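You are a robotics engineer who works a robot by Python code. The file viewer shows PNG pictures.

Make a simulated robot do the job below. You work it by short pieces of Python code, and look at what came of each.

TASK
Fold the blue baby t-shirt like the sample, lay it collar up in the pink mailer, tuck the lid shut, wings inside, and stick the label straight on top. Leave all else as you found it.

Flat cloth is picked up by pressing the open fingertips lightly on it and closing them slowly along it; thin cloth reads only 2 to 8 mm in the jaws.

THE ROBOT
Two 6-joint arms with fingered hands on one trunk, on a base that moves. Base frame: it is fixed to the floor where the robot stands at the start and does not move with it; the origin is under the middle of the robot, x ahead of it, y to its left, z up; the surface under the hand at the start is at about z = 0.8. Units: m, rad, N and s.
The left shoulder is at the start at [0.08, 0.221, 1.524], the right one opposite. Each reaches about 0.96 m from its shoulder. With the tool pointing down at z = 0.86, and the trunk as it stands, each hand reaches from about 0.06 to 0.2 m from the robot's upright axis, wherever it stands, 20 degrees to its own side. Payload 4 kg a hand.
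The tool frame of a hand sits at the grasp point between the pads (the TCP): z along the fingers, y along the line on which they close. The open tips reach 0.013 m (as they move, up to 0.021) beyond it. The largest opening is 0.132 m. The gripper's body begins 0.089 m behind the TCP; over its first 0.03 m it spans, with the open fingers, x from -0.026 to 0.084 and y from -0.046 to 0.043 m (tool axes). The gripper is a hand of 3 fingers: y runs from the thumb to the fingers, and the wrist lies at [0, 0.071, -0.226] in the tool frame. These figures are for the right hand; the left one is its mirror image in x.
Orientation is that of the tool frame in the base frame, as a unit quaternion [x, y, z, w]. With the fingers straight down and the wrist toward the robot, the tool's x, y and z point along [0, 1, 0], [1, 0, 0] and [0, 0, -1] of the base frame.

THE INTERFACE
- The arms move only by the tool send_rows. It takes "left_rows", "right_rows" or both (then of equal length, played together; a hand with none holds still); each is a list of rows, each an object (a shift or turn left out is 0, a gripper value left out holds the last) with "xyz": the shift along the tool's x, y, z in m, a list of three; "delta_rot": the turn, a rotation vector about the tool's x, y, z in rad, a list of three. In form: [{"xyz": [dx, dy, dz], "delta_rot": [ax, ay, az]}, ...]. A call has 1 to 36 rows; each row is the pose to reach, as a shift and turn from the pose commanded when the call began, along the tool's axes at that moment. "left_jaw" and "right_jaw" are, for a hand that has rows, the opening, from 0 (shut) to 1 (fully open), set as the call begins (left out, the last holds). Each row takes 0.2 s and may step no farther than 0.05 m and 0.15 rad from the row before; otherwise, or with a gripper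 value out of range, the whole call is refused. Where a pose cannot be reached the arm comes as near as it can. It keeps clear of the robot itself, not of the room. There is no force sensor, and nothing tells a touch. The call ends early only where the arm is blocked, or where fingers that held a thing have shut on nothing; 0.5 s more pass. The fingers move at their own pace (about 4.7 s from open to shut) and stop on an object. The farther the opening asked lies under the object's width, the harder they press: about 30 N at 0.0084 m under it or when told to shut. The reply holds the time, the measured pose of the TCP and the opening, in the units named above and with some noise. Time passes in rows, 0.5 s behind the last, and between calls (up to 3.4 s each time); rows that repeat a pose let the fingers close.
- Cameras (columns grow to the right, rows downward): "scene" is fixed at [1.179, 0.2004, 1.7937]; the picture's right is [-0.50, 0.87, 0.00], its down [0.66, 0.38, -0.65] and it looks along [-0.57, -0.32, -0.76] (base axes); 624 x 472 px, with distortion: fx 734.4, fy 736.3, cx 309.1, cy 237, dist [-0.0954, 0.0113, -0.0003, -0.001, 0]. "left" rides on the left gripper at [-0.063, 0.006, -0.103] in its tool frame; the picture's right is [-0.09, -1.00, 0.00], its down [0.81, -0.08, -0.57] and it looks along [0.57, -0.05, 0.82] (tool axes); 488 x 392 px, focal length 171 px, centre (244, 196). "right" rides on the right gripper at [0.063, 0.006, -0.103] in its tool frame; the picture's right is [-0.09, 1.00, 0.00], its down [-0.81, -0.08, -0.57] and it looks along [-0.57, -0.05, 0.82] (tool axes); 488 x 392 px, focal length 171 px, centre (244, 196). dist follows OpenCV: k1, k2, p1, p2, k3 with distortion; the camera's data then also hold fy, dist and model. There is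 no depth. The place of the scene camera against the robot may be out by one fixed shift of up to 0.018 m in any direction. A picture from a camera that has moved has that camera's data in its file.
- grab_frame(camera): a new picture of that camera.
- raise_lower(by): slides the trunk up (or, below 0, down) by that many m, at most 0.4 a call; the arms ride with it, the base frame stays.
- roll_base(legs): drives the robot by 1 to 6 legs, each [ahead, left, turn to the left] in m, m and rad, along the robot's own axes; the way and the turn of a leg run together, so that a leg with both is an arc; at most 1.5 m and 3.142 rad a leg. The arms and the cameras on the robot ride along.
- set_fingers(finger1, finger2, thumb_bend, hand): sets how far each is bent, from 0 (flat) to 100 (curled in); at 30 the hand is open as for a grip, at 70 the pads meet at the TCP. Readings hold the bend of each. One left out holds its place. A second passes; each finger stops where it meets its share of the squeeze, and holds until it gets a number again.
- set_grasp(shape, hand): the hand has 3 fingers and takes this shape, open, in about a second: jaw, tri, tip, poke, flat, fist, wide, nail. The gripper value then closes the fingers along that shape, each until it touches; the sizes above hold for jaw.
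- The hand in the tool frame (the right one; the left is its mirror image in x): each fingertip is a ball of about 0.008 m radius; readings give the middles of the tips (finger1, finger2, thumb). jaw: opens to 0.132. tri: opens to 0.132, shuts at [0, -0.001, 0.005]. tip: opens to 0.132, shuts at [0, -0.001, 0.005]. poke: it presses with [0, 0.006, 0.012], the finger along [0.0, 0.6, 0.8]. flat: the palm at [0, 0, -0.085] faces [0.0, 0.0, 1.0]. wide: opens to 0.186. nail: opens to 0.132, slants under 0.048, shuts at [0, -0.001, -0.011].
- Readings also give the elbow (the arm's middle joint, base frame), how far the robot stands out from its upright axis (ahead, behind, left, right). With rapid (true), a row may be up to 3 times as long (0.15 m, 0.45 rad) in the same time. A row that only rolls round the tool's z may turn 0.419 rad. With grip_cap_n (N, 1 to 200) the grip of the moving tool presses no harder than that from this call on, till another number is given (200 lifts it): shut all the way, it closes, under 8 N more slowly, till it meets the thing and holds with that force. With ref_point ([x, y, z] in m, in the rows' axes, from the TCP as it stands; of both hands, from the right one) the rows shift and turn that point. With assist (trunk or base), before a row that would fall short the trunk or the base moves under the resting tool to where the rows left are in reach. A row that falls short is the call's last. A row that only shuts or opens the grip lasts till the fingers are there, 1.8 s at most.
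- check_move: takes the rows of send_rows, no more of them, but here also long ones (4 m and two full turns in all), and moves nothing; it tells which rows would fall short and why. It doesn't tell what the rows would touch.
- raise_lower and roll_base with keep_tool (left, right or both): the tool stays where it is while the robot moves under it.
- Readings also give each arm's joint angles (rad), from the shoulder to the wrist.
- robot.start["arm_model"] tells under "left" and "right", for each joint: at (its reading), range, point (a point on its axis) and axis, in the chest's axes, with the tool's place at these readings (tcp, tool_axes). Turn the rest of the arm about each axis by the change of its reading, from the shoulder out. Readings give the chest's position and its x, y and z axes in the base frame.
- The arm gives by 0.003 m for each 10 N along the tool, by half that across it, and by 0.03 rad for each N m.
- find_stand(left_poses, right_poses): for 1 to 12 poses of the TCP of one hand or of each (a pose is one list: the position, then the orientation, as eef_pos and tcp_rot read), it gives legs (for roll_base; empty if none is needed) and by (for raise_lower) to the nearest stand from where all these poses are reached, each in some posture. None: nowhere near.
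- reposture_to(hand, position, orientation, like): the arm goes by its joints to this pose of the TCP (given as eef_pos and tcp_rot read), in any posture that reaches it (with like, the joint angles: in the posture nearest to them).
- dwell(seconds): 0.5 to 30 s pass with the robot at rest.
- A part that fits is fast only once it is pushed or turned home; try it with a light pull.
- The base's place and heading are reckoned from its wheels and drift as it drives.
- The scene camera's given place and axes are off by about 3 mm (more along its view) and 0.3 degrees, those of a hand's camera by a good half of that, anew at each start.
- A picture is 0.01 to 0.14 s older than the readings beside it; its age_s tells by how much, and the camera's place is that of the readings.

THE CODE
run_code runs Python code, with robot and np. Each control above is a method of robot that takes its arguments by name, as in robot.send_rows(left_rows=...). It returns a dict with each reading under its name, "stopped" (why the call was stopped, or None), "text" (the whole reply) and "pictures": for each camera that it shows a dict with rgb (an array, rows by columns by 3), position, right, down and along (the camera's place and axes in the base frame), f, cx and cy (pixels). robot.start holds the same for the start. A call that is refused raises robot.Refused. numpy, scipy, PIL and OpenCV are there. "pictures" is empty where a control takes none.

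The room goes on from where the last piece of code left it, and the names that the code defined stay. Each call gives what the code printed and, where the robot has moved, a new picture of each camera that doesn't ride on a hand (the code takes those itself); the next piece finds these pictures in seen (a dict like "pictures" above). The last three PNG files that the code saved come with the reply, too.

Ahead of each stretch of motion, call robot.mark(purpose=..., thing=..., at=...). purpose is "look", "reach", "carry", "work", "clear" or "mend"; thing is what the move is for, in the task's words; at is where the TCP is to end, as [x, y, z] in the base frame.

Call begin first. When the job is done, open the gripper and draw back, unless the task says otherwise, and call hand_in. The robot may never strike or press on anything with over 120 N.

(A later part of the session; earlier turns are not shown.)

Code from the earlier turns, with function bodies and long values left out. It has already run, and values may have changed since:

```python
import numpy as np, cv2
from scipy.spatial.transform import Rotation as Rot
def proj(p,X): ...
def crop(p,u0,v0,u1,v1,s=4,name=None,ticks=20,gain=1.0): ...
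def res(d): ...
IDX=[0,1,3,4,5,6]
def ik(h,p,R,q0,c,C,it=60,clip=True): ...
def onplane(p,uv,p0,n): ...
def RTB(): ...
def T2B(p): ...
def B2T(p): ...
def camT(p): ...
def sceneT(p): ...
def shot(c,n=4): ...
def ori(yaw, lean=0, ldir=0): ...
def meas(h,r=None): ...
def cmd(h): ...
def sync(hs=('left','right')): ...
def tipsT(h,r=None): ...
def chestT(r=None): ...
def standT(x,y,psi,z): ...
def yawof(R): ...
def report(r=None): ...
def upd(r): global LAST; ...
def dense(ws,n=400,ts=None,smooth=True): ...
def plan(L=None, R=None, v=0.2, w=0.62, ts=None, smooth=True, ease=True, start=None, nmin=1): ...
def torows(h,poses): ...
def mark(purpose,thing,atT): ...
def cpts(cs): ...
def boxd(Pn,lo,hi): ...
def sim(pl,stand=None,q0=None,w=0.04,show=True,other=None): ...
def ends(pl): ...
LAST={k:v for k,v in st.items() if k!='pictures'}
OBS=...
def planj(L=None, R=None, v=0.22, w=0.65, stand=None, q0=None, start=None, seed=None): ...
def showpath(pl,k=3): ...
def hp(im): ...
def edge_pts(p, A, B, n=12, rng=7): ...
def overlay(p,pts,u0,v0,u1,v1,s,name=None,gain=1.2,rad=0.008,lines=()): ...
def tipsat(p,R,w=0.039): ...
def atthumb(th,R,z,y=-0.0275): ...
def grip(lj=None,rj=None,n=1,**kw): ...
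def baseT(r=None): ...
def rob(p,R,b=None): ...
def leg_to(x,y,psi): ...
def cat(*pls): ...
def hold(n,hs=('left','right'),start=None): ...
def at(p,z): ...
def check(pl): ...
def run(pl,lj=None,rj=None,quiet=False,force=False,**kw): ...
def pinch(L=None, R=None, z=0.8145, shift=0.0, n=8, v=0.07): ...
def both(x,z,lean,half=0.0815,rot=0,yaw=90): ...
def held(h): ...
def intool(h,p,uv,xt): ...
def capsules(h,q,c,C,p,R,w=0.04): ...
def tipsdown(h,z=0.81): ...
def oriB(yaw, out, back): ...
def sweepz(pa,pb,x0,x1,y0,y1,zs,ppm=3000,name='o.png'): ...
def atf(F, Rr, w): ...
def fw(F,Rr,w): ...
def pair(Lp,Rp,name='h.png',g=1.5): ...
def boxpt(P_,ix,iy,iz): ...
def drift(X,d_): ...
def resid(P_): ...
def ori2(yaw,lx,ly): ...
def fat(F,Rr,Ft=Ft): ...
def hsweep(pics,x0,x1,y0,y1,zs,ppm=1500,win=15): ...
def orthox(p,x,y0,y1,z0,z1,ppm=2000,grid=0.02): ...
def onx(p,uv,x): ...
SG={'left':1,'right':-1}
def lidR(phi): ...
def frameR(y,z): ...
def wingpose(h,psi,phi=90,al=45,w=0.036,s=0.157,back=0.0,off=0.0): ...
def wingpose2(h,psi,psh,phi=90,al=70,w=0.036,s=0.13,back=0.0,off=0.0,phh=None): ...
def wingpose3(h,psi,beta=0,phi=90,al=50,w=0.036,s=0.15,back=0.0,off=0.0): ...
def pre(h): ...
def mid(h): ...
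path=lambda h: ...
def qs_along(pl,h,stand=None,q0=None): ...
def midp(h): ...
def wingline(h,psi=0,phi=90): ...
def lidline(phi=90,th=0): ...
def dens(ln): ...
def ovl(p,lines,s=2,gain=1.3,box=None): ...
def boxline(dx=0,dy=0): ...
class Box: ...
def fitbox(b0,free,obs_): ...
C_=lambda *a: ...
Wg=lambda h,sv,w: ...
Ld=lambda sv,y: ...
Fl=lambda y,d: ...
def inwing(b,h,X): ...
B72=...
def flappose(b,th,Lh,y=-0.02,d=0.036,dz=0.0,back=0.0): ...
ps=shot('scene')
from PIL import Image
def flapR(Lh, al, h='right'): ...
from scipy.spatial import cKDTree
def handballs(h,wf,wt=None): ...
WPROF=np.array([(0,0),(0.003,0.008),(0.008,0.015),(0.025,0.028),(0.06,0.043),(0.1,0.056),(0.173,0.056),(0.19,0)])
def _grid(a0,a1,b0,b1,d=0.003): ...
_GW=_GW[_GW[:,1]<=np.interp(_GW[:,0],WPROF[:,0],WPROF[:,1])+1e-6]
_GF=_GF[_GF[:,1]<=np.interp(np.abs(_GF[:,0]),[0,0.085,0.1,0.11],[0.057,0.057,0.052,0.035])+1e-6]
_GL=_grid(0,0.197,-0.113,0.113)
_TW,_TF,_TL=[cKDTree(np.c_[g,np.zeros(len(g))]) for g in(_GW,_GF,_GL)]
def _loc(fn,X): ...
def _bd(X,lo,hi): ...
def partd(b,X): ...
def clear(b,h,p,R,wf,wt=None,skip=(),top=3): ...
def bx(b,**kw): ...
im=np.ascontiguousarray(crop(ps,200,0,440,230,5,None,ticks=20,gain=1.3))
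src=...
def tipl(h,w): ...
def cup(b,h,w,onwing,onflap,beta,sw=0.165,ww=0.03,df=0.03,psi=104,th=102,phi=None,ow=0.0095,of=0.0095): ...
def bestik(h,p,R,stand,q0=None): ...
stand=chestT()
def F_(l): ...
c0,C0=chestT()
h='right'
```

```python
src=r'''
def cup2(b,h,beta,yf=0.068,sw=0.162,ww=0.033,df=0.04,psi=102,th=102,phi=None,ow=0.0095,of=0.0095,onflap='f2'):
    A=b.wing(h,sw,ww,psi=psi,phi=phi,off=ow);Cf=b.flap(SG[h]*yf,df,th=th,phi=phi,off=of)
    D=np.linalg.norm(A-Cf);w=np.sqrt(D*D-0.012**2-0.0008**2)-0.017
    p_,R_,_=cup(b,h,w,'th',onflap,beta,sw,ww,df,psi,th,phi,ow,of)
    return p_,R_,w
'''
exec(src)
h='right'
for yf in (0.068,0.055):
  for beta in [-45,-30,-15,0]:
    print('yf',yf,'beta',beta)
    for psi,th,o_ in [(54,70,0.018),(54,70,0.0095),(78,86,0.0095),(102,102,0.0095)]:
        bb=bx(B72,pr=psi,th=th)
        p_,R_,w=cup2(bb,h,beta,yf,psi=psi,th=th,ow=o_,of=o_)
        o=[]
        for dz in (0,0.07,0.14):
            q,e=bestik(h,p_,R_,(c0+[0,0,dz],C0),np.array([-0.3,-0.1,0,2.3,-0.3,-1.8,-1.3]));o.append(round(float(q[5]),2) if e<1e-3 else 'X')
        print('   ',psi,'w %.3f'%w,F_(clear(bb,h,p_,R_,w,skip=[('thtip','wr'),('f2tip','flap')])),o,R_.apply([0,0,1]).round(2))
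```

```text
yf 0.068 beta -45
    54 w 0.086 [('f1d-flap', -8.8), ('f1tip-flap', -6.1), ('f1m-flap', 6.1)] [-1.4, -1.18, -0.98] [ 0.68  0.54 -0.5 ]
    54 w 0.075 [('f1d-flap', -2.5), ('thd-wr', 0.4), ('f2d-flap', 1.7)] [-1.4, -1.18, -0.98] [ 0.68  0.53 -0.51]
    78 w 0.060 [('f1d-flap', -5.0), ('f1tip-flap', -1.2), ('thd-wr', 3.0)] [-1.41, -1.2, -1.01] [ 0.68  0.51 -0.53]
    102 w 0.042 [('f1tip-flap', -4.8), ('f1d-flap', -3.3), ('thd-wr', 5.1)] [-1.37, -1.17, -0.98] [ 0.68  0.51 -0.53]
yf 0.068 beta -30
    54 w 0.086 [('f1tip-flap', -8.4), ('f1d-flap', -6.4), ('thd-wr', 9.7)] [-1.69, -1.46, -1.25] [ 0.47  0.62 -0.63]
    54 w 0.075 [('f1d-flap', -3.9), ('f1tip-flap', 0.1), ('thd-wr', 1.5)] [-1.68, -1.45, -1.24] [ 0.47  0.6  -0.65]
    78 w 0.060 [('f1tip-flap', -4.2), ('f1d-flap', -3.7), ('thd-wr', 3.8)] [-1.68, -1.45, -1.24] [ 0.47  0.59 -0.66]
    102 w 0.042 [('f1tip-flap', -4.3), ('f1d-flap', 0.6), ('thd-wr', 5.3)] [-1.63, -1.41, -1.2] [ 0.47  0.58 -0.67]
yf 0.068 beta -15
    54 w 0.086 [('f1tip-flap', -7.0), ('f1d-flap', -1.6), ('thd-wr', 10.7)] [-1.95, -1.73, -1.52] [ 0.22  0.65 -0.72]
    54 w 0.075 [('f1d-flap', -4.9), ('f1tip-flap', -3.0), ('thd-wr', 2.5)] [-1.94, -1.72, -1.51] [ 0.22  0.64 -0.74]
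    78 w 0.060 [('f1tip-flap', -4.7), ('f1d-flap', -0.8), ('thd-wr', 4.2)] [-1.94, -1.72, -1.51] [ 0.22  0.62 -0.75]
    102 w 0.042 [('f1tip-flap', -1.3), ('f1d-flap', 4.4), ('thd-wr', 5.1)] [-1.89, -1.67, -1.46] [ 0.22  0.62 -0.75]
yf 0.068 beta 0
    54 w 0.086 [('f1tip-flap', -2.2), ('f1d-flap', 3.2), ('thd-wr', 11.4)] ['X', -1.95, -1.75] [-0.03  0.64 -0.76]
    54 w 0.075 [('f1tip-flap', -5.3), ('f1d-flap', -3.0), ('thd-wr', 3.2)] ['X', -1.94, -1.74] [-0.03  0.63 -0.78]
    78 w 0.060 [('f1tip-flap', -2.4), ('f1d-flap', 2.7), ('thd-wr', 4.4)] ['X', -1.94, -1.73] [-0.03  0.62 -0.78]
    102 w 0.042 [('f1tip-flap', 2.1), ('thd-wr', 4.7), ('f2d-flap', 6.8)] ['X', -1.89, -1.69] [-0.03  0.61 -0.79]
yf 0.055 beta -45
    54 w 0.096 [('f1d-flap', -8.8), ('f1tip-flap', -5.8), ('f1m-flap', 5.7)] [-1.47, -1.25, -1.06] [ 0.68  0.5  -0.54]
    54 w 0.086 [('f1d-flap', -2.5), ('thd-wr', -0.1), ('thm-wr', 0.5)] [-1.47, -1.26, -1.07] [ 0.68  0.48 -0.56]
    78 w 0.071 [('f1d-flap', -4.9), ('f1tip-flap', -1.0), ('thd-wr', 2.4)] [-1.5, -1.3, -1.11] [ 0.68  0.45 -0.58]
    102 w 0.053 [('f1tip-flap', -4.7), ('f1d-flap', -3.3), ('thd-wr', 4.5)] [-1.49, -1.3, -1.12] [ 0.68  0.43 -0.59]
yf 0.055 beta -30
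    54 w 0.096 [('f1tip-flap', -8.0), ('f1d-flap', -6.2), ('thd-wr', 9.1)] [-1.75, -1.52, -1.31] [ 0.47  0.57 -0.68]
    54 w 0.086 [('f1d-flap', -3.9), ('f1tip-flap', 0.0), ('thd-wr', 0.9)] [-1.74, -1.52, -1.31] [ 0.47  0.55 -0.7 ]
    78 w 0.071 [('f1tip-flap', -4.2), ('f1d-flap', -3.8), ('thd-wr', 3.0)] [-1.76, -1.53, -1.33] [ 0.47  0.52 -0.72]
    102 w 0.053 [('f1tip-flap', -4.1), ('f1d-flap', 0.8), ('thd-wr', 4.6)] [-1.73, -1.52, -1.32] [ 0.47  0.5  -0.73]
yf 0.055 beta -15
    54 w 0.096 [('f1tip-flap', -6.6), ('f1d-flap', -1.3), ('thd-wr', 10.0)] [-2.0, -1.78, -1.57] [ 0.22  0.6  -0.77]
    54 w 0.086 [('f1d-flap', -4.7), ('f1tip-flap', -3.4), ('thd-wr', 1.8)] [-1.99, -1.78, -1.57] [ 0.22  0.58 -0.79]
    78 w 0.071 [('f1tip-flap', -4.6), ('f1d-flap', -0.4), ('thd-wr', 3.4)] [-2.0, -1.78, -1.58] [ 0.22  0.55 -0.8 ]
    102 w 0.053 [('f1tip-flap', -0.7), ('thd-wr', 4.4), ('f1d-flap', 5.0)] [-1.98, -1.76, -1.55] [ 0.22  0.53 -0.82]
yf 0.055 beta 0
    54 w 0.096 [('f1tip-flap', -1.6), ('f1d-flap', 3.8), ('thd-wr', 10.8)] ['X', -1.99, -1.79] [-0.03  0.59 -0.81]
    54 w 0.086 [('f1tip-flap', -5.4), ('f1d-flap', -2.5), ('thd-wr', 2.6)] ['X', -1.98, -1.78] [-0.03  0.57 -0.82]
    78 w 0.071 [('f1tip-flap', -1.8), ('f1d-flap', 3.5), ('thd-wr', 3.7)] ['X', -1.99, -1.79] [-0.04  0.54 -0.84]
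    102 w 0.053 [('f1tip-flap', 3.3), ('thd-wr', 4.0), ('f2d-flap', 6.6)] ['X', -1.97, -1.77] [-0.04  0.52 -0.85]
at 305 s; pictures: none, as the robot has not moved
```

```python
src=r'''
def cupA(b,h,beta,yf=0.068,sw=0.162,ww=0.026,df=0.038,psi=102,th=102,phi=None,ow=0.0095,of=0.0095):
    A=b.wing(h,sw,ww,psi=psi,phi=phi,off=ow);Cf=b.flap(SG[h]*yf,df,th=th,phi=phi,off=of)
    D=np.linalg.norm(A-Cf);w=np.sqrt(D*D-0.012**2-0.0008**2)-0.017
    p_,R_,_=cup(b,h,w,'f1','th',beta,sw,ww,df,psi,th,phi,ow,of)
    return p_,R_,w
'''
exec(src)
h='right';sk=[('f1tip','wr'),('thtip','flap')]
for yf in (0.068,):
  for beta in [-30,-15,0,15]:
    print('yf',yf,'beta',beta)
    for psi,th,o_ in [(54,70,0.018),(54,70,0.0095),(78,86,0.0095),(102,102,0.0095)]:
        bb=bx(B72,pr=psi,th=th)
        p_,R_,w=cupA(bb,h,beta,yf,psi=psi,th=th,ow=o_,of=o_)
        o=[]
        for dz in (0,0.1):
            q,e=bestik(h,p_,R_,(c0+[0,0,dz],C0),np.array([0.1,0.1,0,1.9,1.3,-1.7,2.2]));o.append(q[IDX].round(2).tolist() if e<1e-3 else 'X')
        print('   ',psi,'w %.3f'%w,F_(clear(bb,h,p_,R_,w,skip=sk)),o[0],R_.apply([0,0,1]).round(2))
for yf in (0.075,0.068,0.055):
  for phi in (22,14):
    for beta in (45,60,75,90):
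        bb=bx(B72,pr=102,pl=102,th=102,phi=phi)
        p_,R_,w=cupA(bb,h,beta,yf)
        q,e=bestik(h,p_,R_,(c0,C0),np.array([0.0,-0.4,0,2.1,0.9,-1.7,1.2]))
        print(yf,phi,beta,'w %.3f'%w,F_(clear(bb,h,p_,R_,w,skip=sk,top=4)),q[IDX].round(2).tolist() if e<1e-3 else 'X',R_.apply([0,0,1]).round(2))
```

```text
yf 0.068 beta -30
    54 w 0.083 [('f2tip-wr', -8.5), ('f2d-wr', -7.4), ('f2m-wr', -0.3)] [0.23, -0.15, 2.07, 1.52, -1.49, 1.54] [ 0.47  0.63 -0.62]
    54 w 0.072 [('f2d-wr', -10.7), ('f2m-wr', -5.0), ('f2tip-wr', -1.0)] [0.22, -0.17, 2.08, 1.49, -1.48, 1.55] [ 0.47  0.62 -0.63]
    78 w 0.059 [('f2tip-wr', -7.0), ('f2d-wr', -6.8), ('thd-flap', 4.2)] [0.2, -0.2, 2.11, 1.46, -1.45, 1.57] [ 0.47  0.6  -0.65]
    102 w 0.044 [('f2tip-wr', -2.9), ('f2d-wr', 3.3), ('thd-flap', 5.3)] [0.17, -0.21, 2.12, 1.43, -1.41, 1.58] [ 0.47  0.58 -0.66]
yf 0.068 beta -15
    54 w 0.083 [('f2tip-wr', -6.9), ('f2d-wr', -4.3), ('f2m-wr', 5.4)] [0.22, 0.01, 1.97, 1.5, -1.69, 1.78] [ 0.23  0.66 -0.71]
    54 w 0.072 [('f2d-wr', -9.4), ('f2tip-wr', -2.7), ('f2m-wr', -1.2)] [0.21, -0.0, 1.99, 1.48, -1.68, 1.78] [ 0.23  0.65 -0.72]
    78 w 0.059 [('f2tip-wr', -7.9), ('f2d-wr', -2.9), ('thd-flap', 4.8)] [0.19, -0.03, 2.02, 1.44, -1.65, 1.81] [ 0.23  0.63 -0.75]
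    102 w 0.044 [('f2tip-wr', 1.0), ('thd-flap', 5.6), ('f1d-wr', 6.4)] [0.17, -0.05, 2.04, 1.4, -1.63, 1.83] [ 0.22  0.61 -0.76]
yf 0.068 beta 0
    54 w 0.083 [('f2tip-wr', -4.4), ('f2d-wr', -0.4), ('f2m-wr', 12.1)] [0.19, 0.17, 1.82, 1.52, -1.86, 1.96] [-0.03  0.65 -0.76]
    54 w 0.072 [('f2d-wr', -8.3), ('f2tip-wr', -5.5), ('f1d-wr', 4.3)] [0.18, 0.15, 1.84, 1.49, -1.85, 1.97] [-0.03  0.64 -0.77]
    78 w 0.059 [('f2tip-wr', -4.4), ('f2d-wr', 1.1), ('thd-flap', 5.2)] [0.16, 0.13, 1.88, 1.45, -1.83, 2.0] [-0.03  0.61 -0.79]
    102 w 0.044 [('f2tip-wr', 4.9), ('thd-flap', 5.4), ('f1d-wr', 6.0)] [0.14, 0.11, 1.9, 1.41, -1.81, 2.02] [-0.03  0.59 -0.81]
yf 0.068 beta 15
    54 w 0.083 [('f2tip-wr', -0.9), ('f2d-wr', 3.8), ('thd-flap', 13.0)] X [-0.28  0.59 -0.76]
    54 w 0.072 [('f2tip-wr', -8.9), ('f2d-wr', -4.7), ('thd-flap', 4.9)] [0.13, 0.3, 1.65, 1.52, -2.0, 2.11] [-0.28  0.57 -0.77]
    78 w 0.059 [('f2tip-wr', -0.8), ('f2d-wr', 4.9), ('thd-flap', 5.2)] [0.12, 0.28, 1.69, 1.48, -1.98, 2.14] [-0.29  0.55 -0.78]
    102 w 0.044 [('thd-flap', 5.0), ('f1d-wr', 5.4), ('f2tip-wr', 8.2)] [0.1, 0.26, 1.71, 1.44, -1.96, 2.16] [-0.28  0.53 -0.8 ]
0.075 22 45 w 0.038 [('thd-flap', 3.6), ('f1d-wr', 3.8), ('f1d-lid', 12.2), ('f2tip-wr', 13.1)] [0.05, -0.48, 2.15, 0.95, -1.75, 0.96] [ 0.33  0.34 -0.88]
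0.075 22 60 w 0.038 [('f1d-wr', 2.5), ('thd-flap', 2.6), ('f1d-lid', 8.1), ('f1m-wr', 8.8)] [-0.11, -0.36, 2.14, 0.83, -1.86, 1.29] [ 0.15  0.18 -0.97]
0.075 22 75 w 0.038 [('f1d-wr', 1.2), ('thd-flap', 1.5), ('f1m-lid', 3.9), ('f1d-lid', 3.9)] [-0.22, -0.22, 2.06, 0.76, -2.01, 1.55] [-0.04  0.01 -1.  ]
0.075 22 90 w 0.038 [('f1m-wr', -0.7), ('f1m-lid', -0.7), ('f1d-wr', -0.2), ('f1d-lid', 0.1)] X [-0.23 -0.17 -0.96]
0.075 14 45 w 0.038 [('f2tip-walls', -6.3), ('f2d-walls', 0.4), ('thtip-walls', 2.8), ('thd-flap', 3.6)] [0.06, -0.56, 2.09, 0.94, -1.6, 0.74] [ 0.45  0.34 -0.82]
0.075 14 60 w 0.038 [('f2tip-walls', -1.2), ('f1d-wr', 2.5), ('thd-flap', 2.6), ('thtip-walls', 2.7)] [-0.12, -0.46, 2.13, 0.78, -1.67, 1.11] [ 0.28  0.18 -0.94]
0.075 14 75 w 0.038 [('f1d-wr', 1.2), ('thd-flap', 1.5), ('thtip-walls', 2.8), ('f1m-lid', 3.9)] [-0.25, -0.32, 2.08, 0.68, -1.83, 1.42] [ 0.1   0.01 -1.  ]
0.075 14 90 w 0.038 [('f1m-wr', -0.7), ('f1m-lid', -0.7), ('f1d-wr', -0.2), ('f1d-lid', 0.1)] [-0.34, -0.17, 1.97, 0.62, -2.0, 1.65] [-0.09 -0.17 -0.98]
0.068 22 45 w 0.044 [('f1d-wr', 3.5), ('thd-flap', 3.5), ('f1d-lid', 11.7), ('f2tip-wr', 12.2)] [-0.0, -0.5, 2.17, 0.93, -1.66, 1.03] [ 0.35  0.31 -0.89]
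0.068 22 60 w 0.044 [('f1d-wr', 2.3), ('thd-flap', 2.4), ('f1d-lid', 7.4), ('f1m-lid', 7.7)] [-0.14, -0.37, 2.16, 0.82, -1.81, 1.36] [ 0.15  0.16 -0.98]
0.068 22 75 w 0.044 [('f1d-wr', 1.1), ('thd-flap', 1.2), ('f1m-wr', 3.2), ('f1m-lid', 3.2)] [-0.24, -0.22, 2.07, 0.76, -1.97, 1.62] [-0.05 -0.   -1.  ]
0.068 22 90 w 0.044 [('f1m-wr', -1.1), ('f1m-lid', -1.1), ('f1d-wr', -0.4), ('thm-flap', -0.1)] X [-0.25 -0.16 -0.95]
0.068 14 45 w 0.044 [('f2tip-walls', -7.0), ('f2d-walls', -0.3), ('thtip-walls', 2.8), ('f1d-wr', 3.5)] [-0.0, -0.58, 2.11, 0.93, -1.5, 0.81] [ 0.47  0.31 -0.83]
0.068 14 60 w 0.044 [('f2tip-walls', -1.4), ('f1d-wr', 2.3), ('thd-flap', 2.4), ('thtip-walls', 2.7)] [-0.16, -0.47, 2.14, 0.77, -1.61, 1.19] [ 0.29  0.16 -0.95]
0.068 14 75 w 0.044 [('f1d-wr', 1.1), ('thd-flap', 1.2), ('thtip-walls', 2.8), ('f1m-wr', 3.2)] [-0.27, -0.32, 2.09, 0.68, -1.79, 1.49] [ 0.09 -0.   -1.  ]
0.068 14 90 w 0.044 [('f1m-wr', -1.1), ('f1m-lid', -1.1), ('f1d-wr', -0.4), ('thm-flap', -0.1)] [-0.34, -0.16, 1.96, 0.64, -1.97, 1.71] [-0.12 -0.16 -0.98]
0.055 22 45 w 0.055 [('f1d-wr', 2.8), ('thd-flap', 3.2), ('f1m-wr', 9.8), ('f1m-lid', 10.0)] [-0.09, -0.53, 2.19, 0.89, -1.54, 1.14] [ 0.36  0.25 -0.9 ]
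0.055 22 60 w 0.055 [('f1d-wr', 1.8), ('thd-flap', 2.0), ('f1m-wr', 5.5), ('f1m-lid', 5.5)] [-0.19, -0.38, 2.17, 0.79, -1.73, 1.46] [ 0.15  0.12 -0.98]
0.055 22 75 w 0.055 [('thd-flap', 0.7), ('f1d-wr', 0.7), ('f1m-wr', 1.5), ('f1m-lid', 1.5)] [-0.26, -0.21, 2.07, 0.75, -1.92, 1.71] [-0.07 -0.01 -1.  ]
0.055 22 90 w 0.055 [('thm-lid', -3.5), ('thm-flap', -3.5), ('f1m-wr', -2.2), ('f1m-lid', -2.1)] X [-0.29 -0.15 -0.95]
0.055 14 45 w 0.055 [('f2tip-walls', -6.9), ('f2d-walls', -1.2), ('thtip-walls', 2.8), ('f1d-wr', 2.8)] [-0.11, -0.6, 2.13, 0.9, -1.35, 0.93] [ 0.48  0.25 -0.84]
0.055 14 60 w 0.055 [('f2tip-walls', -1.4), ('f1d-wr', 1.8), ('thd-flap', 2.0), ('thtip-walls', 2.7)] [-0.22, -0.47, 2.15, 0.75, -1.53, 1.3] [ 0.29  0.12 -0.95]
0.055 14 75 w 0.055 [('thd-flap', 0.7), ('f1d-wr', 0.7), ('f1m-wr', 1.5), ('f1m-lid', 1.5)] [-0.3, -0.32, 2.08, 0.68, -1.74, 1.58] [ 0.07 -0.01 -1.  ]
0.055 14 90 w 0.055 [('thm-lid', -3.5), ('thm-flap', -3.5), ('f1m-wr', -2.2), ('f1m-lid', -2.1)] [-0.35, -0.16, 1.95, 0.66, -1.93, 1.8] [-0.15 -0.15 -0.98]
at 305 s; pictures: none, as the robot has not moved
```

```python
from scipy.optimize import brentq
WH=0.062;YHK=-0.03
def hookpose(b,L,sT,gap=0.0,y=YHK,w=WH):
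    R_=b.R()*ori(0,L,0);T_=b.lid(sT,y,n=0.0095+gap)
    return T_-R_.apply(tipl('right',w)['th']),R_
def fingclear(b,p_,R_,w=WH,h='right',part='flap'):
    Cc,r,nm=handballs(h,w);X=p_+R_.apply(Cc);m=np.array([n_[0]=='f' for n_ in nm])
    d=partd(b,X[m])[part]-r[m];i=np.argmin(d);return d[i],np.array(nm)[m][i]
def hookS(b,L,th,gap=0.0):
    bb=bx(b,th=th);s=0.23
    while s>0.05:
        d,n_=fingclear(bb,*hookpose(b,L,s,gap))
        if d<0.0002: return s,n_
        s-=max(d*0.6,0.0002)
    return None,None
q=np.array([-0.66,-0.05,0,2.3,-0.22,-1.96,0.54]);stand=chestT()
SCH=[(0,64,0),(10,71,0),(20,78,0),(30,85,0),(45,95,0),(60,103,0.001),(75,108,0.002),(90,111,0.003),(105,112,0.003),(118,112,0.002),(128,112,0.001)]
HK=[]
for th,L,g in SCH:
    s,n_=hookS(B72,L,th,g);p_,R_=hookpose(B72,L,s,g);HK.append((p_,R_));bb=bx(B72,th=th)
    Fp=p_+R_.apply(tipl('right',WH)['f1']);loc=_loc(lambda a,c,n:bb.flap(a,c,off=n),Fp[None])[0]
    q,e=ik('right',p_,R_,q,*stand)
    print(th,L,'sT %.3f'%s,n_,'F d,off',loc[1:].round(3),p_.round(3),q[IDX].round(2),'%.4f'%e,F_(clear(bb,'right',p_,R_,WH,top=6))[3:])
for L,s in [(64,0.19),(64,0.2),(66,0.2),(68,0.2),(70,0.2)]:
    p_,R_=hookpose(B72,L,s,0.004);q,e=ik('right',p_,R_,np.array([-0.66,-0.05,0,2.3,-0.22,-1.96,0.54]),*stand)
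    print(L,s,q[IDX].round(2),'%.4f'%e,(p_+R_.apply(tipl('right',WH)['f1'])-B72.flap(YHK,0.057,th=0)).round(3))
```

```text
0 64 sT 0.175 f1d F d,off [0.05  0.023] [0.581 0.055 1.077] [-0.64 -0.01  2.21 -0.25 -1.84  0.52] 0.0000 [('f1m-flap', 0.5), ('f2m-flap', 0.5), ('thd-lid', 5.4)]
10 71 sT 0.173 f1d F d,off [0.048 0.023] [0.577 0.055 1.077] [-0.68 -0.09  2.22 -0.33 -1.68  0.56] 0.0000 [('f1m-flap', 0.5), ('f2m-flap', 0.5), ('thd-lid', 5.4)]
20 78 sT 0.171 f1d F d,off [0.047 0.022] [0.572 0.055 1.076] [-0.73 -0.16  2.21 -0.42 -1.52  0.63] 0.0000 [('f1m-flap', 0.4), ('f2m-flap', 0.4), ('thd-lid', 5.3)]
30 85 sT 0.169 f1d F d,off [0.046 0.021] [0.567 0.055 1.074] [-0.77 -0.22  2.18 -0.52 -1.36  0.71] 0.0000 [('f1m-flap', 0.9), ('f2m-flap', 0.9), ('thd-lid', 5.1)]
45 95 sT 0.165 f1d F d,off [0.046 0.019] [0.559 0.055 1.069] [-0.82 -0.29  2.1  -0.71 -1.15  0.88] 0.0000 [('f1m-flap', 1.6), ('f2m-flap', 1.6), ('thd-lid', 4.8)]
60 103 sT 0.158 f1d F d,off [0.045 0.017] [0.553 0.055 1.06 ] [-0.85 -0.32  2.   -0.91 -1.    1.07] 0.0000 [('f1m-flap', 2.6), ('f2m-flap', 2.6), ('thd-lid', 5.4)]
75 108 sT 0.147 f1d F d,off [0.043 0.014] [0.548 0.055 1.049] [-0.87 -0.32  1.91 -1.06 -0.93  1.24] 0.0000 [('f1m-flap', 3.5), ('f2m-flap', 3.5), ('f1tip-flap', 4.7)]
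90 111 sT 0.135 f1d F d,off [0.043 0.011] [0.545 0.055 1.036] [-0.87 -0.32  1.83 -1.18 -0.89  1.36] 0.0000 [('f2tip-flap', 1.4), ('thtip-lid', 2.7), ('f1m-flap', 5.4)]
105 112 sT 0.123 f1tip F d,off [0.043 0.01 ] [0.544 0.055 1.023] [-0.88 -0.31  1.78 -1.24 -0.87  1.44] 0.0000 [('f2d-flap', 1.2), ('thtip-lid', 2.8), ('thd-lid', 6.7)]
118 112 sT 0.113 f1tip F d,off [0.044 0.01 ] [0.544 0.055 1.013] [-0.88 -0.31  1.74 -1.27 -0.86  1.47] 0.0000 [('f1d-flap', 2.7), ('f2d-flap', 2.7), ('thd-lid', 5.7)]
128 112 sT 0.104 f1tip F d,off [0.046 0.01 ] [0.545 0.055 1.004] [-0.87 -0.3   1.71 -1.29 -0.85  1.5 ] 0.0000 [('f1d-flap', 3.8), ('f2d-flap', 3.8), ('thd-lid', 4.8)]
64 0.19 [-0.65  0.    2.24 -0.26 -1.89  0.51] 0.0000 [0.019 0.012 0.007]
64 0.2 [-0.64  0.02  2.26 -0.26 -1.93  0.5 ] 0.0000 [0.02  0.012 0.017]
66 0.2 [-0.66 -0.    2.27 -0.28 -1.88  0.51] 0.0000 [0.017 0.012 0.018]
68 0.2 [-0.67 -0.03  2.27 -0.3  -1.84  0.52] 0.0000 [0.015 0.012 0.02 ]
70 0.2 [-0.68 -0.05  2.27 -0.32 -1.79  0.53] 0.0000 [0.012 0.012 0.021]
at 305 s; pictures: none, as the robot has not moved
```

```python
src=r'''
def pathclear(b,pl,ws,skip=(),top=3):
    for h in pl:
        best={}
        for i,(p_,R_) in enumerate(pl[h]):
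            bb=b[i] if isinstance(b,list) else b
            w=ws[h][i] if hasattr(ws[h],'__len__') else ws[h]
            for k,v in clear(bb,h,p_,R_,w,skip=skip,top=4):
                if v<best.get(k,(1e9,))[0]: best[k]=(float(v),i)
        print(h,sorted(best.items(),key=lambda t:t[1])[:top])
def handgap(pl,ws):
    o=[]
    for i in range(len(pl['left'])):
        X={}
        for h in pl:
            w=ws[h][i] if hasattr(ws[h],'__len__') else ws[h]
            Cc,r,_=handballs(h,w);X[h]=(pl[h][i][0]+pl[h][i][1].apply(Cc),r)
        o.append((np.linalg.norm(X['left'][0][:,None]-X['right'][0][None],axis=2)-X['left'][1][:,None]-X['right'][1][None]).min())
    print('hand gap',round(min(o),3),'at',int(np.argmin(o)))
def backz(P,d): return P[0]-P[1].apply([0,0,d]),P[1]
'''
exec(src)
OBS['lid']=([0.568,-0.028,0.8],[0.581,0.198,1.12]);OBS['box']=([0.367,-0.04,0.8],[0.572,0.21,0.864]);OBS.pop('wings',None)
bL=bx(B72,th=70)
pL_,RL_,wL=cupA(bL,'left',0,psi=69,th=70,ow=0.024,of=0.02);print(wL,pL_)
SOL=backz((pL_,RL_),0.055);print(SOL[0],[F_(clear(bx(B72,th=t),'left',*SOL,wL,top=1)) for t in (0,30,60,90,128)])
pl0,Rl0=cmd('left');pr0,Rr0=cmd('right')
from scipy.spatial.transform import Slerp
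def sl(Ra,Rb,t): return Slerp([0,1],Rot.concatenate([Ra,Rb]))([t])[0]
PH1=hookpose(B72,72,0.198,0.05);PH2=hookpose(B72,65,0.199,0.004)
Lw=[(pl0+[-0.022,0.012,0.02],sl(Rl0,SOL[1],0.25)),(np.array([0.505,0.225,1.085]),sl(Rl0,SOL[1],0.62)),SOL]
Rw=[(pr0+[-0.02,0.012,0.016],sl(Rr0,PH1[1],0.25)),(np.array([0.505,0.015,1.075]),sl(Rr0,PH1[1],0.65)),PH1]
pA=plan(L=Lw,R=Rw)
print(len(pA['left']));sim(pA,w=0.062)
pathclear(B72,pA,{'left':wL,'right':WH});handgap(pA,{'left':wL,'right':WH});print(check(pA))
```

```text
0.08486739892189059 [0.54912765 0.19477011 1.06395059]
[0.55052643 0.23056703 1.10568337] [[('thtip-flap', 26.6)], [('thtip-flap', 18.6)], [('thtip-flap', 40.0)], [('f2tip-wl', 49.0)], [('f2tip-wl', 49.0)]]
16
rows 16 {'left-lid': (0.01, (15, 'thd')), 'right-lid': (0.023, (15, 'f2d'))}
  left ikerr 0.0000 min [-0.59 -0.54  1.89 -0.27 -1.93  1.68] max [ 0.32  0.22  2.49  1.59 -0.67  2.26] end [ 0.31  0.22  1.89  1.59 -1.93  2.12] maxstep 0.25
  right ikerr 0.0000 min [-0.8  -0.5   2.28 -0.39 -1.78  0.63] max [-0.59 -0.16  2.4  -0.21 -0.67  2.21] end [-0.8  -0.16  2.37 -0.39 -1.78  0.63] maxstep 0.12
left [('f1tip-wl', (25.6, 0)), ('thtip-flap', (26.6, 15)), ('f1d-wl', (28.9, 0))]
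right [('f1tip-wr', (17.0, 0)), ('f1d-wr', (21.4, 0)), ('f2tip-wr', (23.4, 0))]
hand gap 0.054 at 0
True
at 305 s; pictures: scene
```

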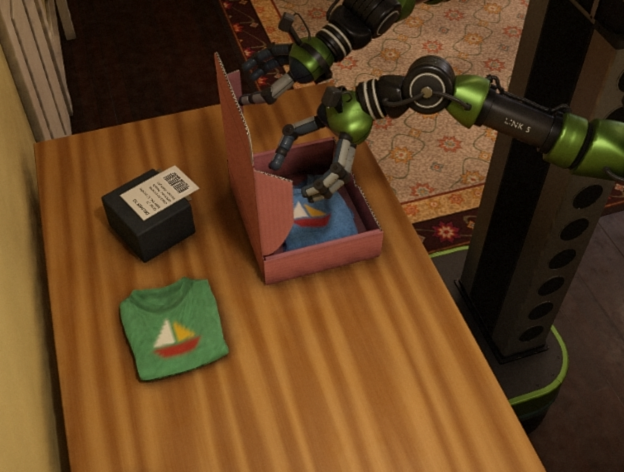

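```python
pL_,RL_,wL=cupA(bL,'left',-5,psi=69,th=70,ow=0.024,of=0.02)
SOL=backz((pL_,RL_),0.065)
Lw=[(pl0+[-0.022,0.012,0.02],sl(Rl0,SOL[1],0.25)),(np.array([0.503,0.228,1.085]),sl(Rl0,SOL[1],0.62)),SOL]
pA=plan(L=Lw,R=Rw);sim(pA,w=0.062);pathclear(B72,pA,{'left':wL,'right':WH})
mark('reach','tuck flap of the mailer lid',PH1[0])
run(pA,lj=wL/0.132)
ps=shot('scene');pL=shot('left');pR=shot('right')
a=ovl(pL,B72.lines(),2);b=ovl(pR,B72.lines(),2)
Image.fromarray(np.concatenate([a,b],1)).save('c.png')
Image.fromarray(ovl(ps,B72.lines(),3,1.2,(140,0,460,300))).save('b.png')
```

```text
rows 16 {'left-lid': (0.019, (15, 'thd')), 'right-lid': (0.023, (15, 'f2d'))}
  left ikerr 0.0000 min [-0.59 -0.54  1.97 -0.28 -1.9   1.65] max [ 0.35  0.17  2.49  1.59 -0.67  2.26] end [ 0.35  0.17  1.97  1.59 -1.9   2.09] maxstep 0.25
  right ikerr 0.0000 min [-0.8  -0.5   2.28 -0.39 -1.78  0.63] max [-0.59 -0.16  2.4  -0.21 -0.67  2.21] end [-0.8  -0.16  2.37 -0.39 -1.78  0.63] maxstep 0.12
left [('f1tip-wl', (25.5, 0)), ('f1d-wl', (28.9, 0)), ('f2tip-wl', (30.7, 0))]
right [('f1tip-wr', (17.0, 0)), ('f1d-wr', (21.4, 0)), ('f2tip-wr', (23.4, 0))]
t 309.3 stopped None
left T [0.545 0.236 1.112] yaw 91.3 z [ 0.06 -0.66 -0.75] err mm [ 0.3 -1.1 -0.4] rot 0.003 w 0.0844 bend [45.0, 44.0, 45.0] q [ 0.35  0.16  0.    1.99  1.6  -1.9   2.09]
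right T [0.5266 0.0541 1.1042] yaw -0.3 z [ 0.95  0.   -0.31] err mm [-0.3 -0.8  0.2] rot 0.003 w 0.0615 bend [51.0, 51.0, 51.0] q [-0.82 -0.18  0.    2.38 -0.4  -1.78  0.64]
at 309 s; pictures: scene, c.png, b.png
```

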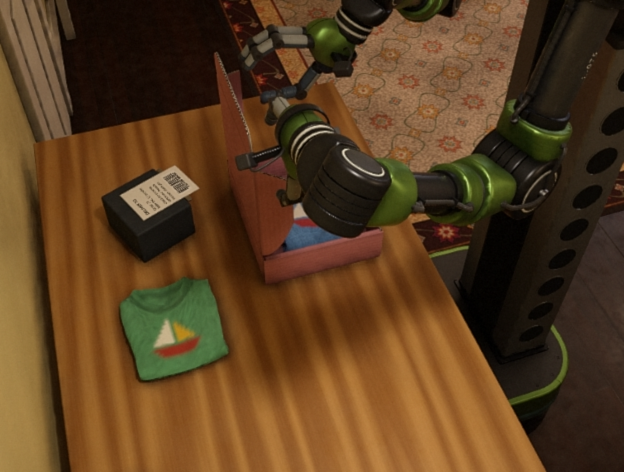

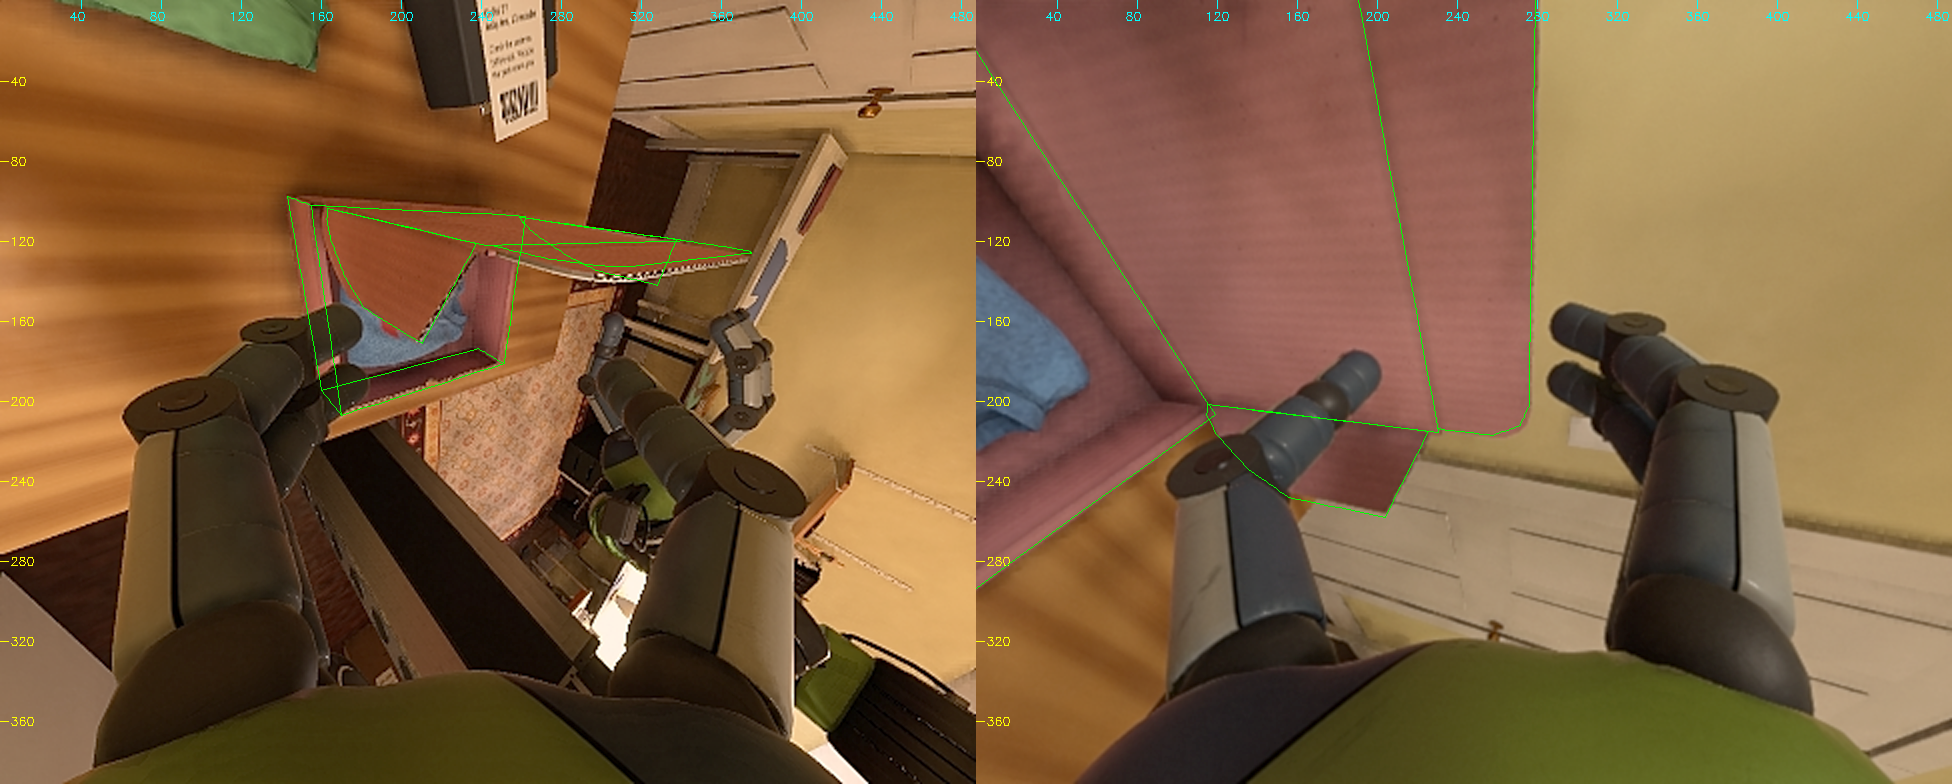

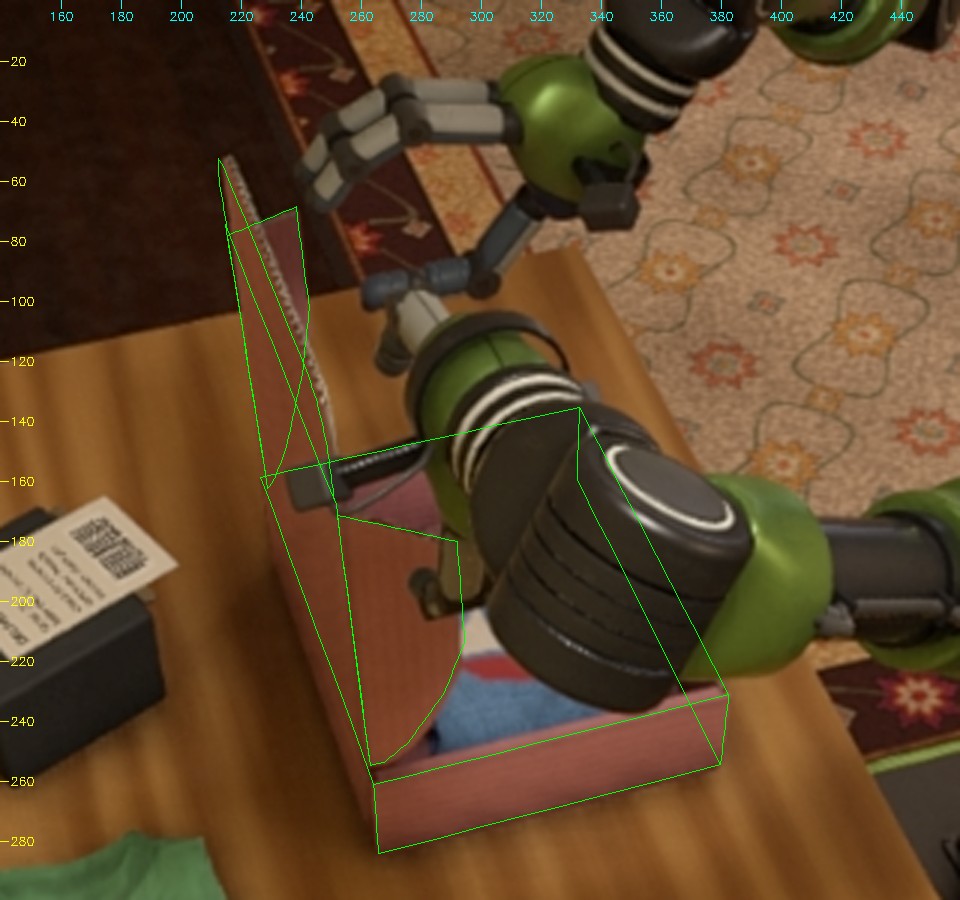

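```python
Image.fromarray(np.ascontiguousarray(crop(pL,135,85,385,215,6,None,ticks=10,gain=1.2))).save('a.png')
Image.fromarray(np.ascontiguousarray(crop(pR,100,150,320,280,6,None,ticks=10,gain=1.4))).save('b.png')
Image.fromarray(np.ascontiguousarray(crop(pL,200,105,300,180,12,None,ticks=5,gain=1.2))).save('c.png')
PL309,PR309,PS309=pL,pR,ps
```

```text
at 309 s; pictures: a.png, b.png, c.png
```

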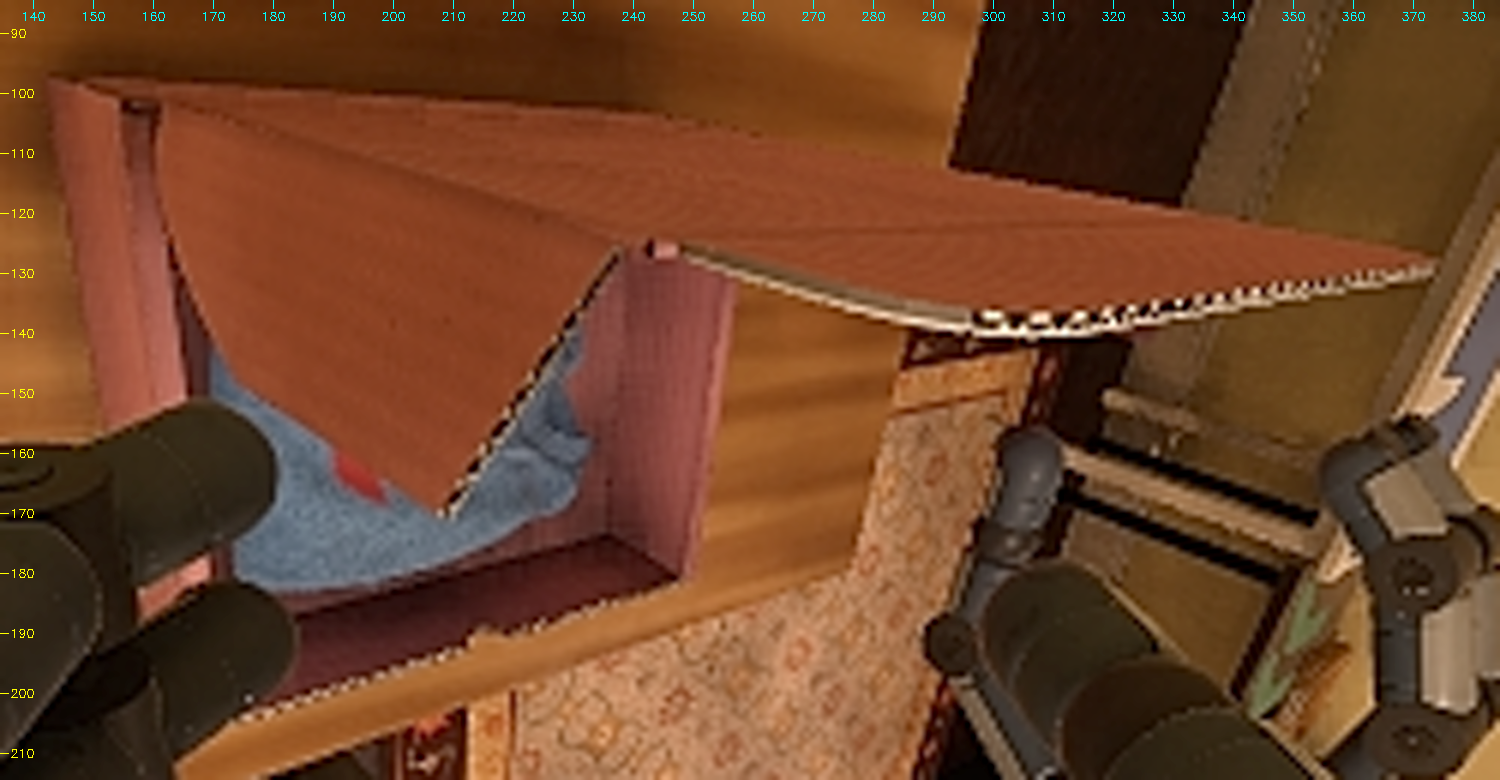

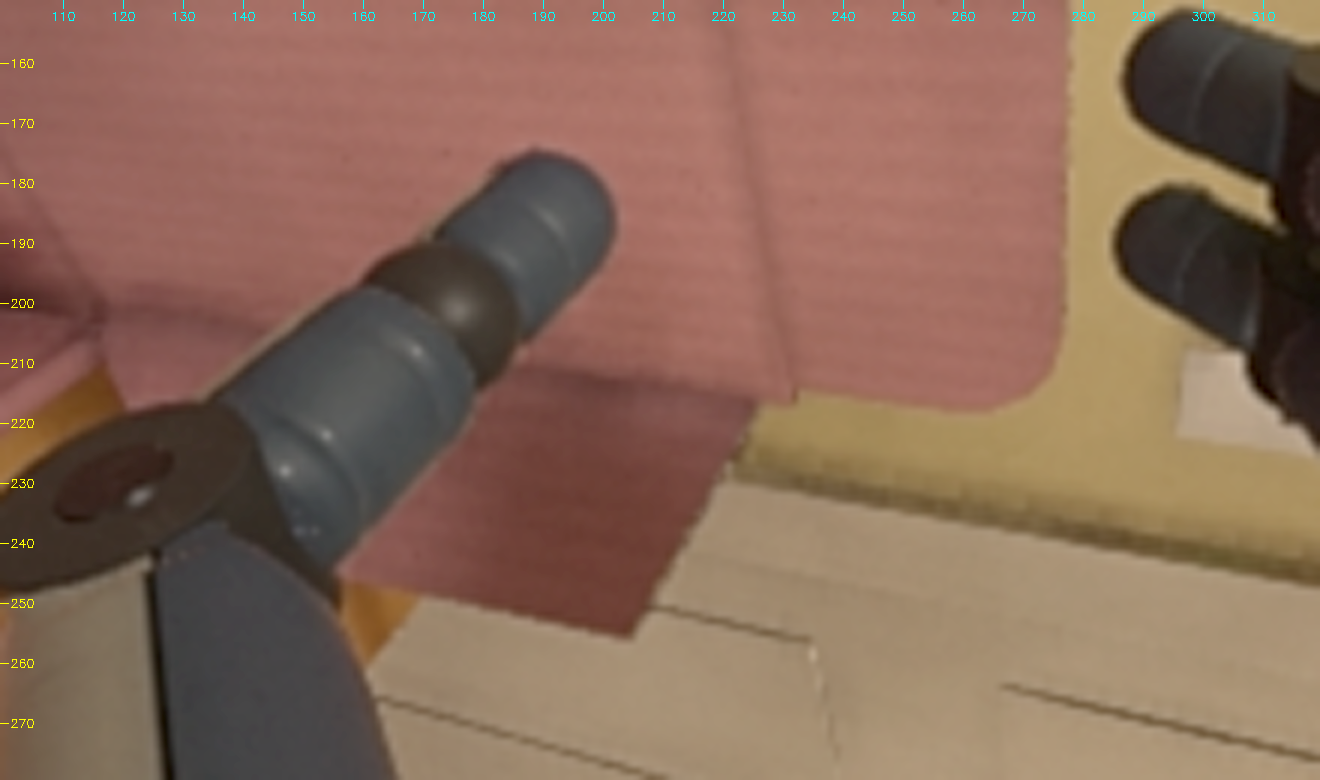

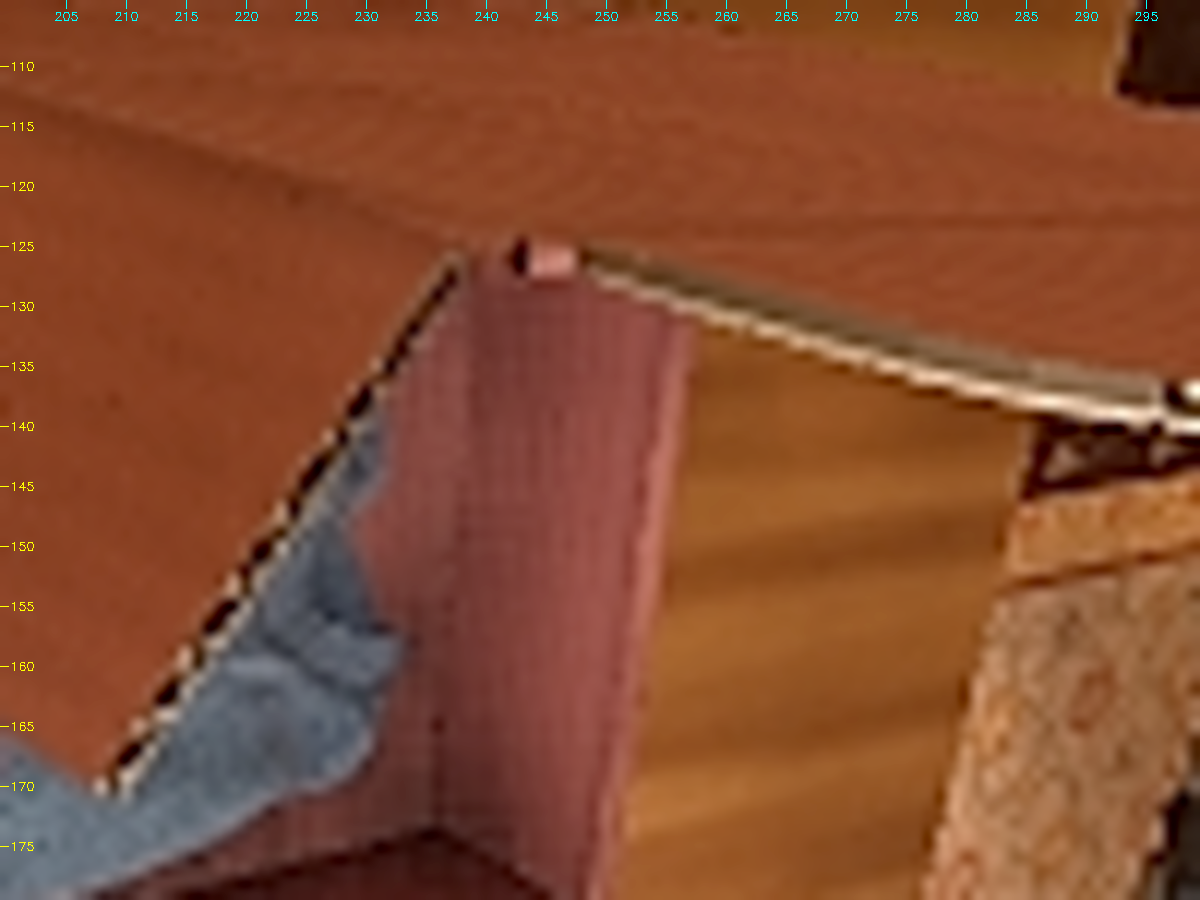

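```python
B73=fitbox(B72,['phi','pl','pr','th'],[(pL,Ld(0.197,0.113),(243,126)),(pL,Wg('left',0.173,0.056),(208.5,171)),(pL,Wg('left',0.19,0),(237.5,126)),(pR,Ld(0.197,-0.113),(232,216.5)),(pR,Wg('right',0.19,0),(226,217)),(pR,Wg('right',0.173,0.056),(205,256)),(pL,Fl(-0.095,0.055),(373,129)),(pL,Fl(0.09,0.057),(305,138.5))])
print(B73.__dict__)
b=bx(B73,th=0)
HK=[]
for th,L,g in SCH:
    s,n_=hookS(b,L,th,g);HK.append(hookpose(b,L,s,g))
PH2=hookpose(b,65,0.197,0.006)
p1=plan(R=[PH2,hookpose(b,64,0.183,0.001),HK[0]],v=0.1)
p2=plan(R=HK[1:5],start={'right':HK[0]},w=0.45)
pB=cat(p1,p2);print(len(p1['right']),len(p2['right']))
pathclear(bx(B73),p1,{'right':WH});sim(pB,w=0.062)
```

```text
{'cx': 0.4692, 'cy': 0.0847, 'yaw': 0.237, 'phi': 91.4908, 'pl': 66.1952, 'pr': 45.8272, 'th': 2.3354} [-0.3 -0.4 -0.2  0.8  0.1 -1.  -0.8  0.2 -0.4 -0.3  0.5  1.5  0.4  0.2  2.6  0.8]
{'cx': np.float64(0.469215133183731), 'cy': np.float64(0.08465433458995765), 'yaw': np.float64(0.2369532334675698), 'phi': np.float64(91.49076738445696), 'pl': np.float64(66.1951793180131), 'pr': np.float64(45.827151521578635), 'th': np.float64(2.335407225930915)}
5 8
right [('thtip-lid', (-1.0, 4)), ('f1m-flap', (1.0, 4)), ('f2m-flap', (1.0, 4))]
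rows 13 {'right-lid': (-0.008, (8, 'f1d'))}
  right ikerr 0.0000 min [-0.82 -0.3   2.1  -0.71 -1.89  0.52] max [-0.64 -0.01  2.35 -0.25 -1.15  0.89] end [-0.82 -0.3   2.1  -0.71 -1.15  0.89] maxstep 0.10
at 309 s; pictures: none, as the robot has not moved
```

```python
mark('work','tuck flap of the mailer lid',HK[4][0])
run(pB)
ps=shot('scene');pL=shot('left');pR=shot('right')
bb=bx(B73,th=45)
a=ovl(pL,bb.lines(),4,1.2,(135,70,400,240));
Image.fromarray(a).save('a.png')
Image.fromarray(ovl(pR,bb.lines(),2)).save('c.png')
Image.fromarray(ovl(ps,bb.lines(),3,1.2,(140,0,460,300))).save('b.png')
```

```text
t 312.4 stopped None
left T [0.5451 0.235  1.112 ] yaw 91.3 z [ 0.06 -0.66 -0.75] err mm [ 0.4 -2.1 -0.4] rot 0.003 w 0.0844 bend [45.0, 44.0, 45.0] q [ 0.35  0.16  0.    1.99  1.6  -1.9   2.09]
right T [0.5565 0.055  1.0682] yaw -177.2 z [1.   0.01 0.08] err mm [-0.9  0.  -0. ] rot 0.012 w 0.0635 bend [51.0, 51.0, 51.0] q [-0.84 -0.3   0.    2.12 -0.71 -1.17  0.9 ]
at 312 s; pictures: scene, a.png, c.png, b.png
```

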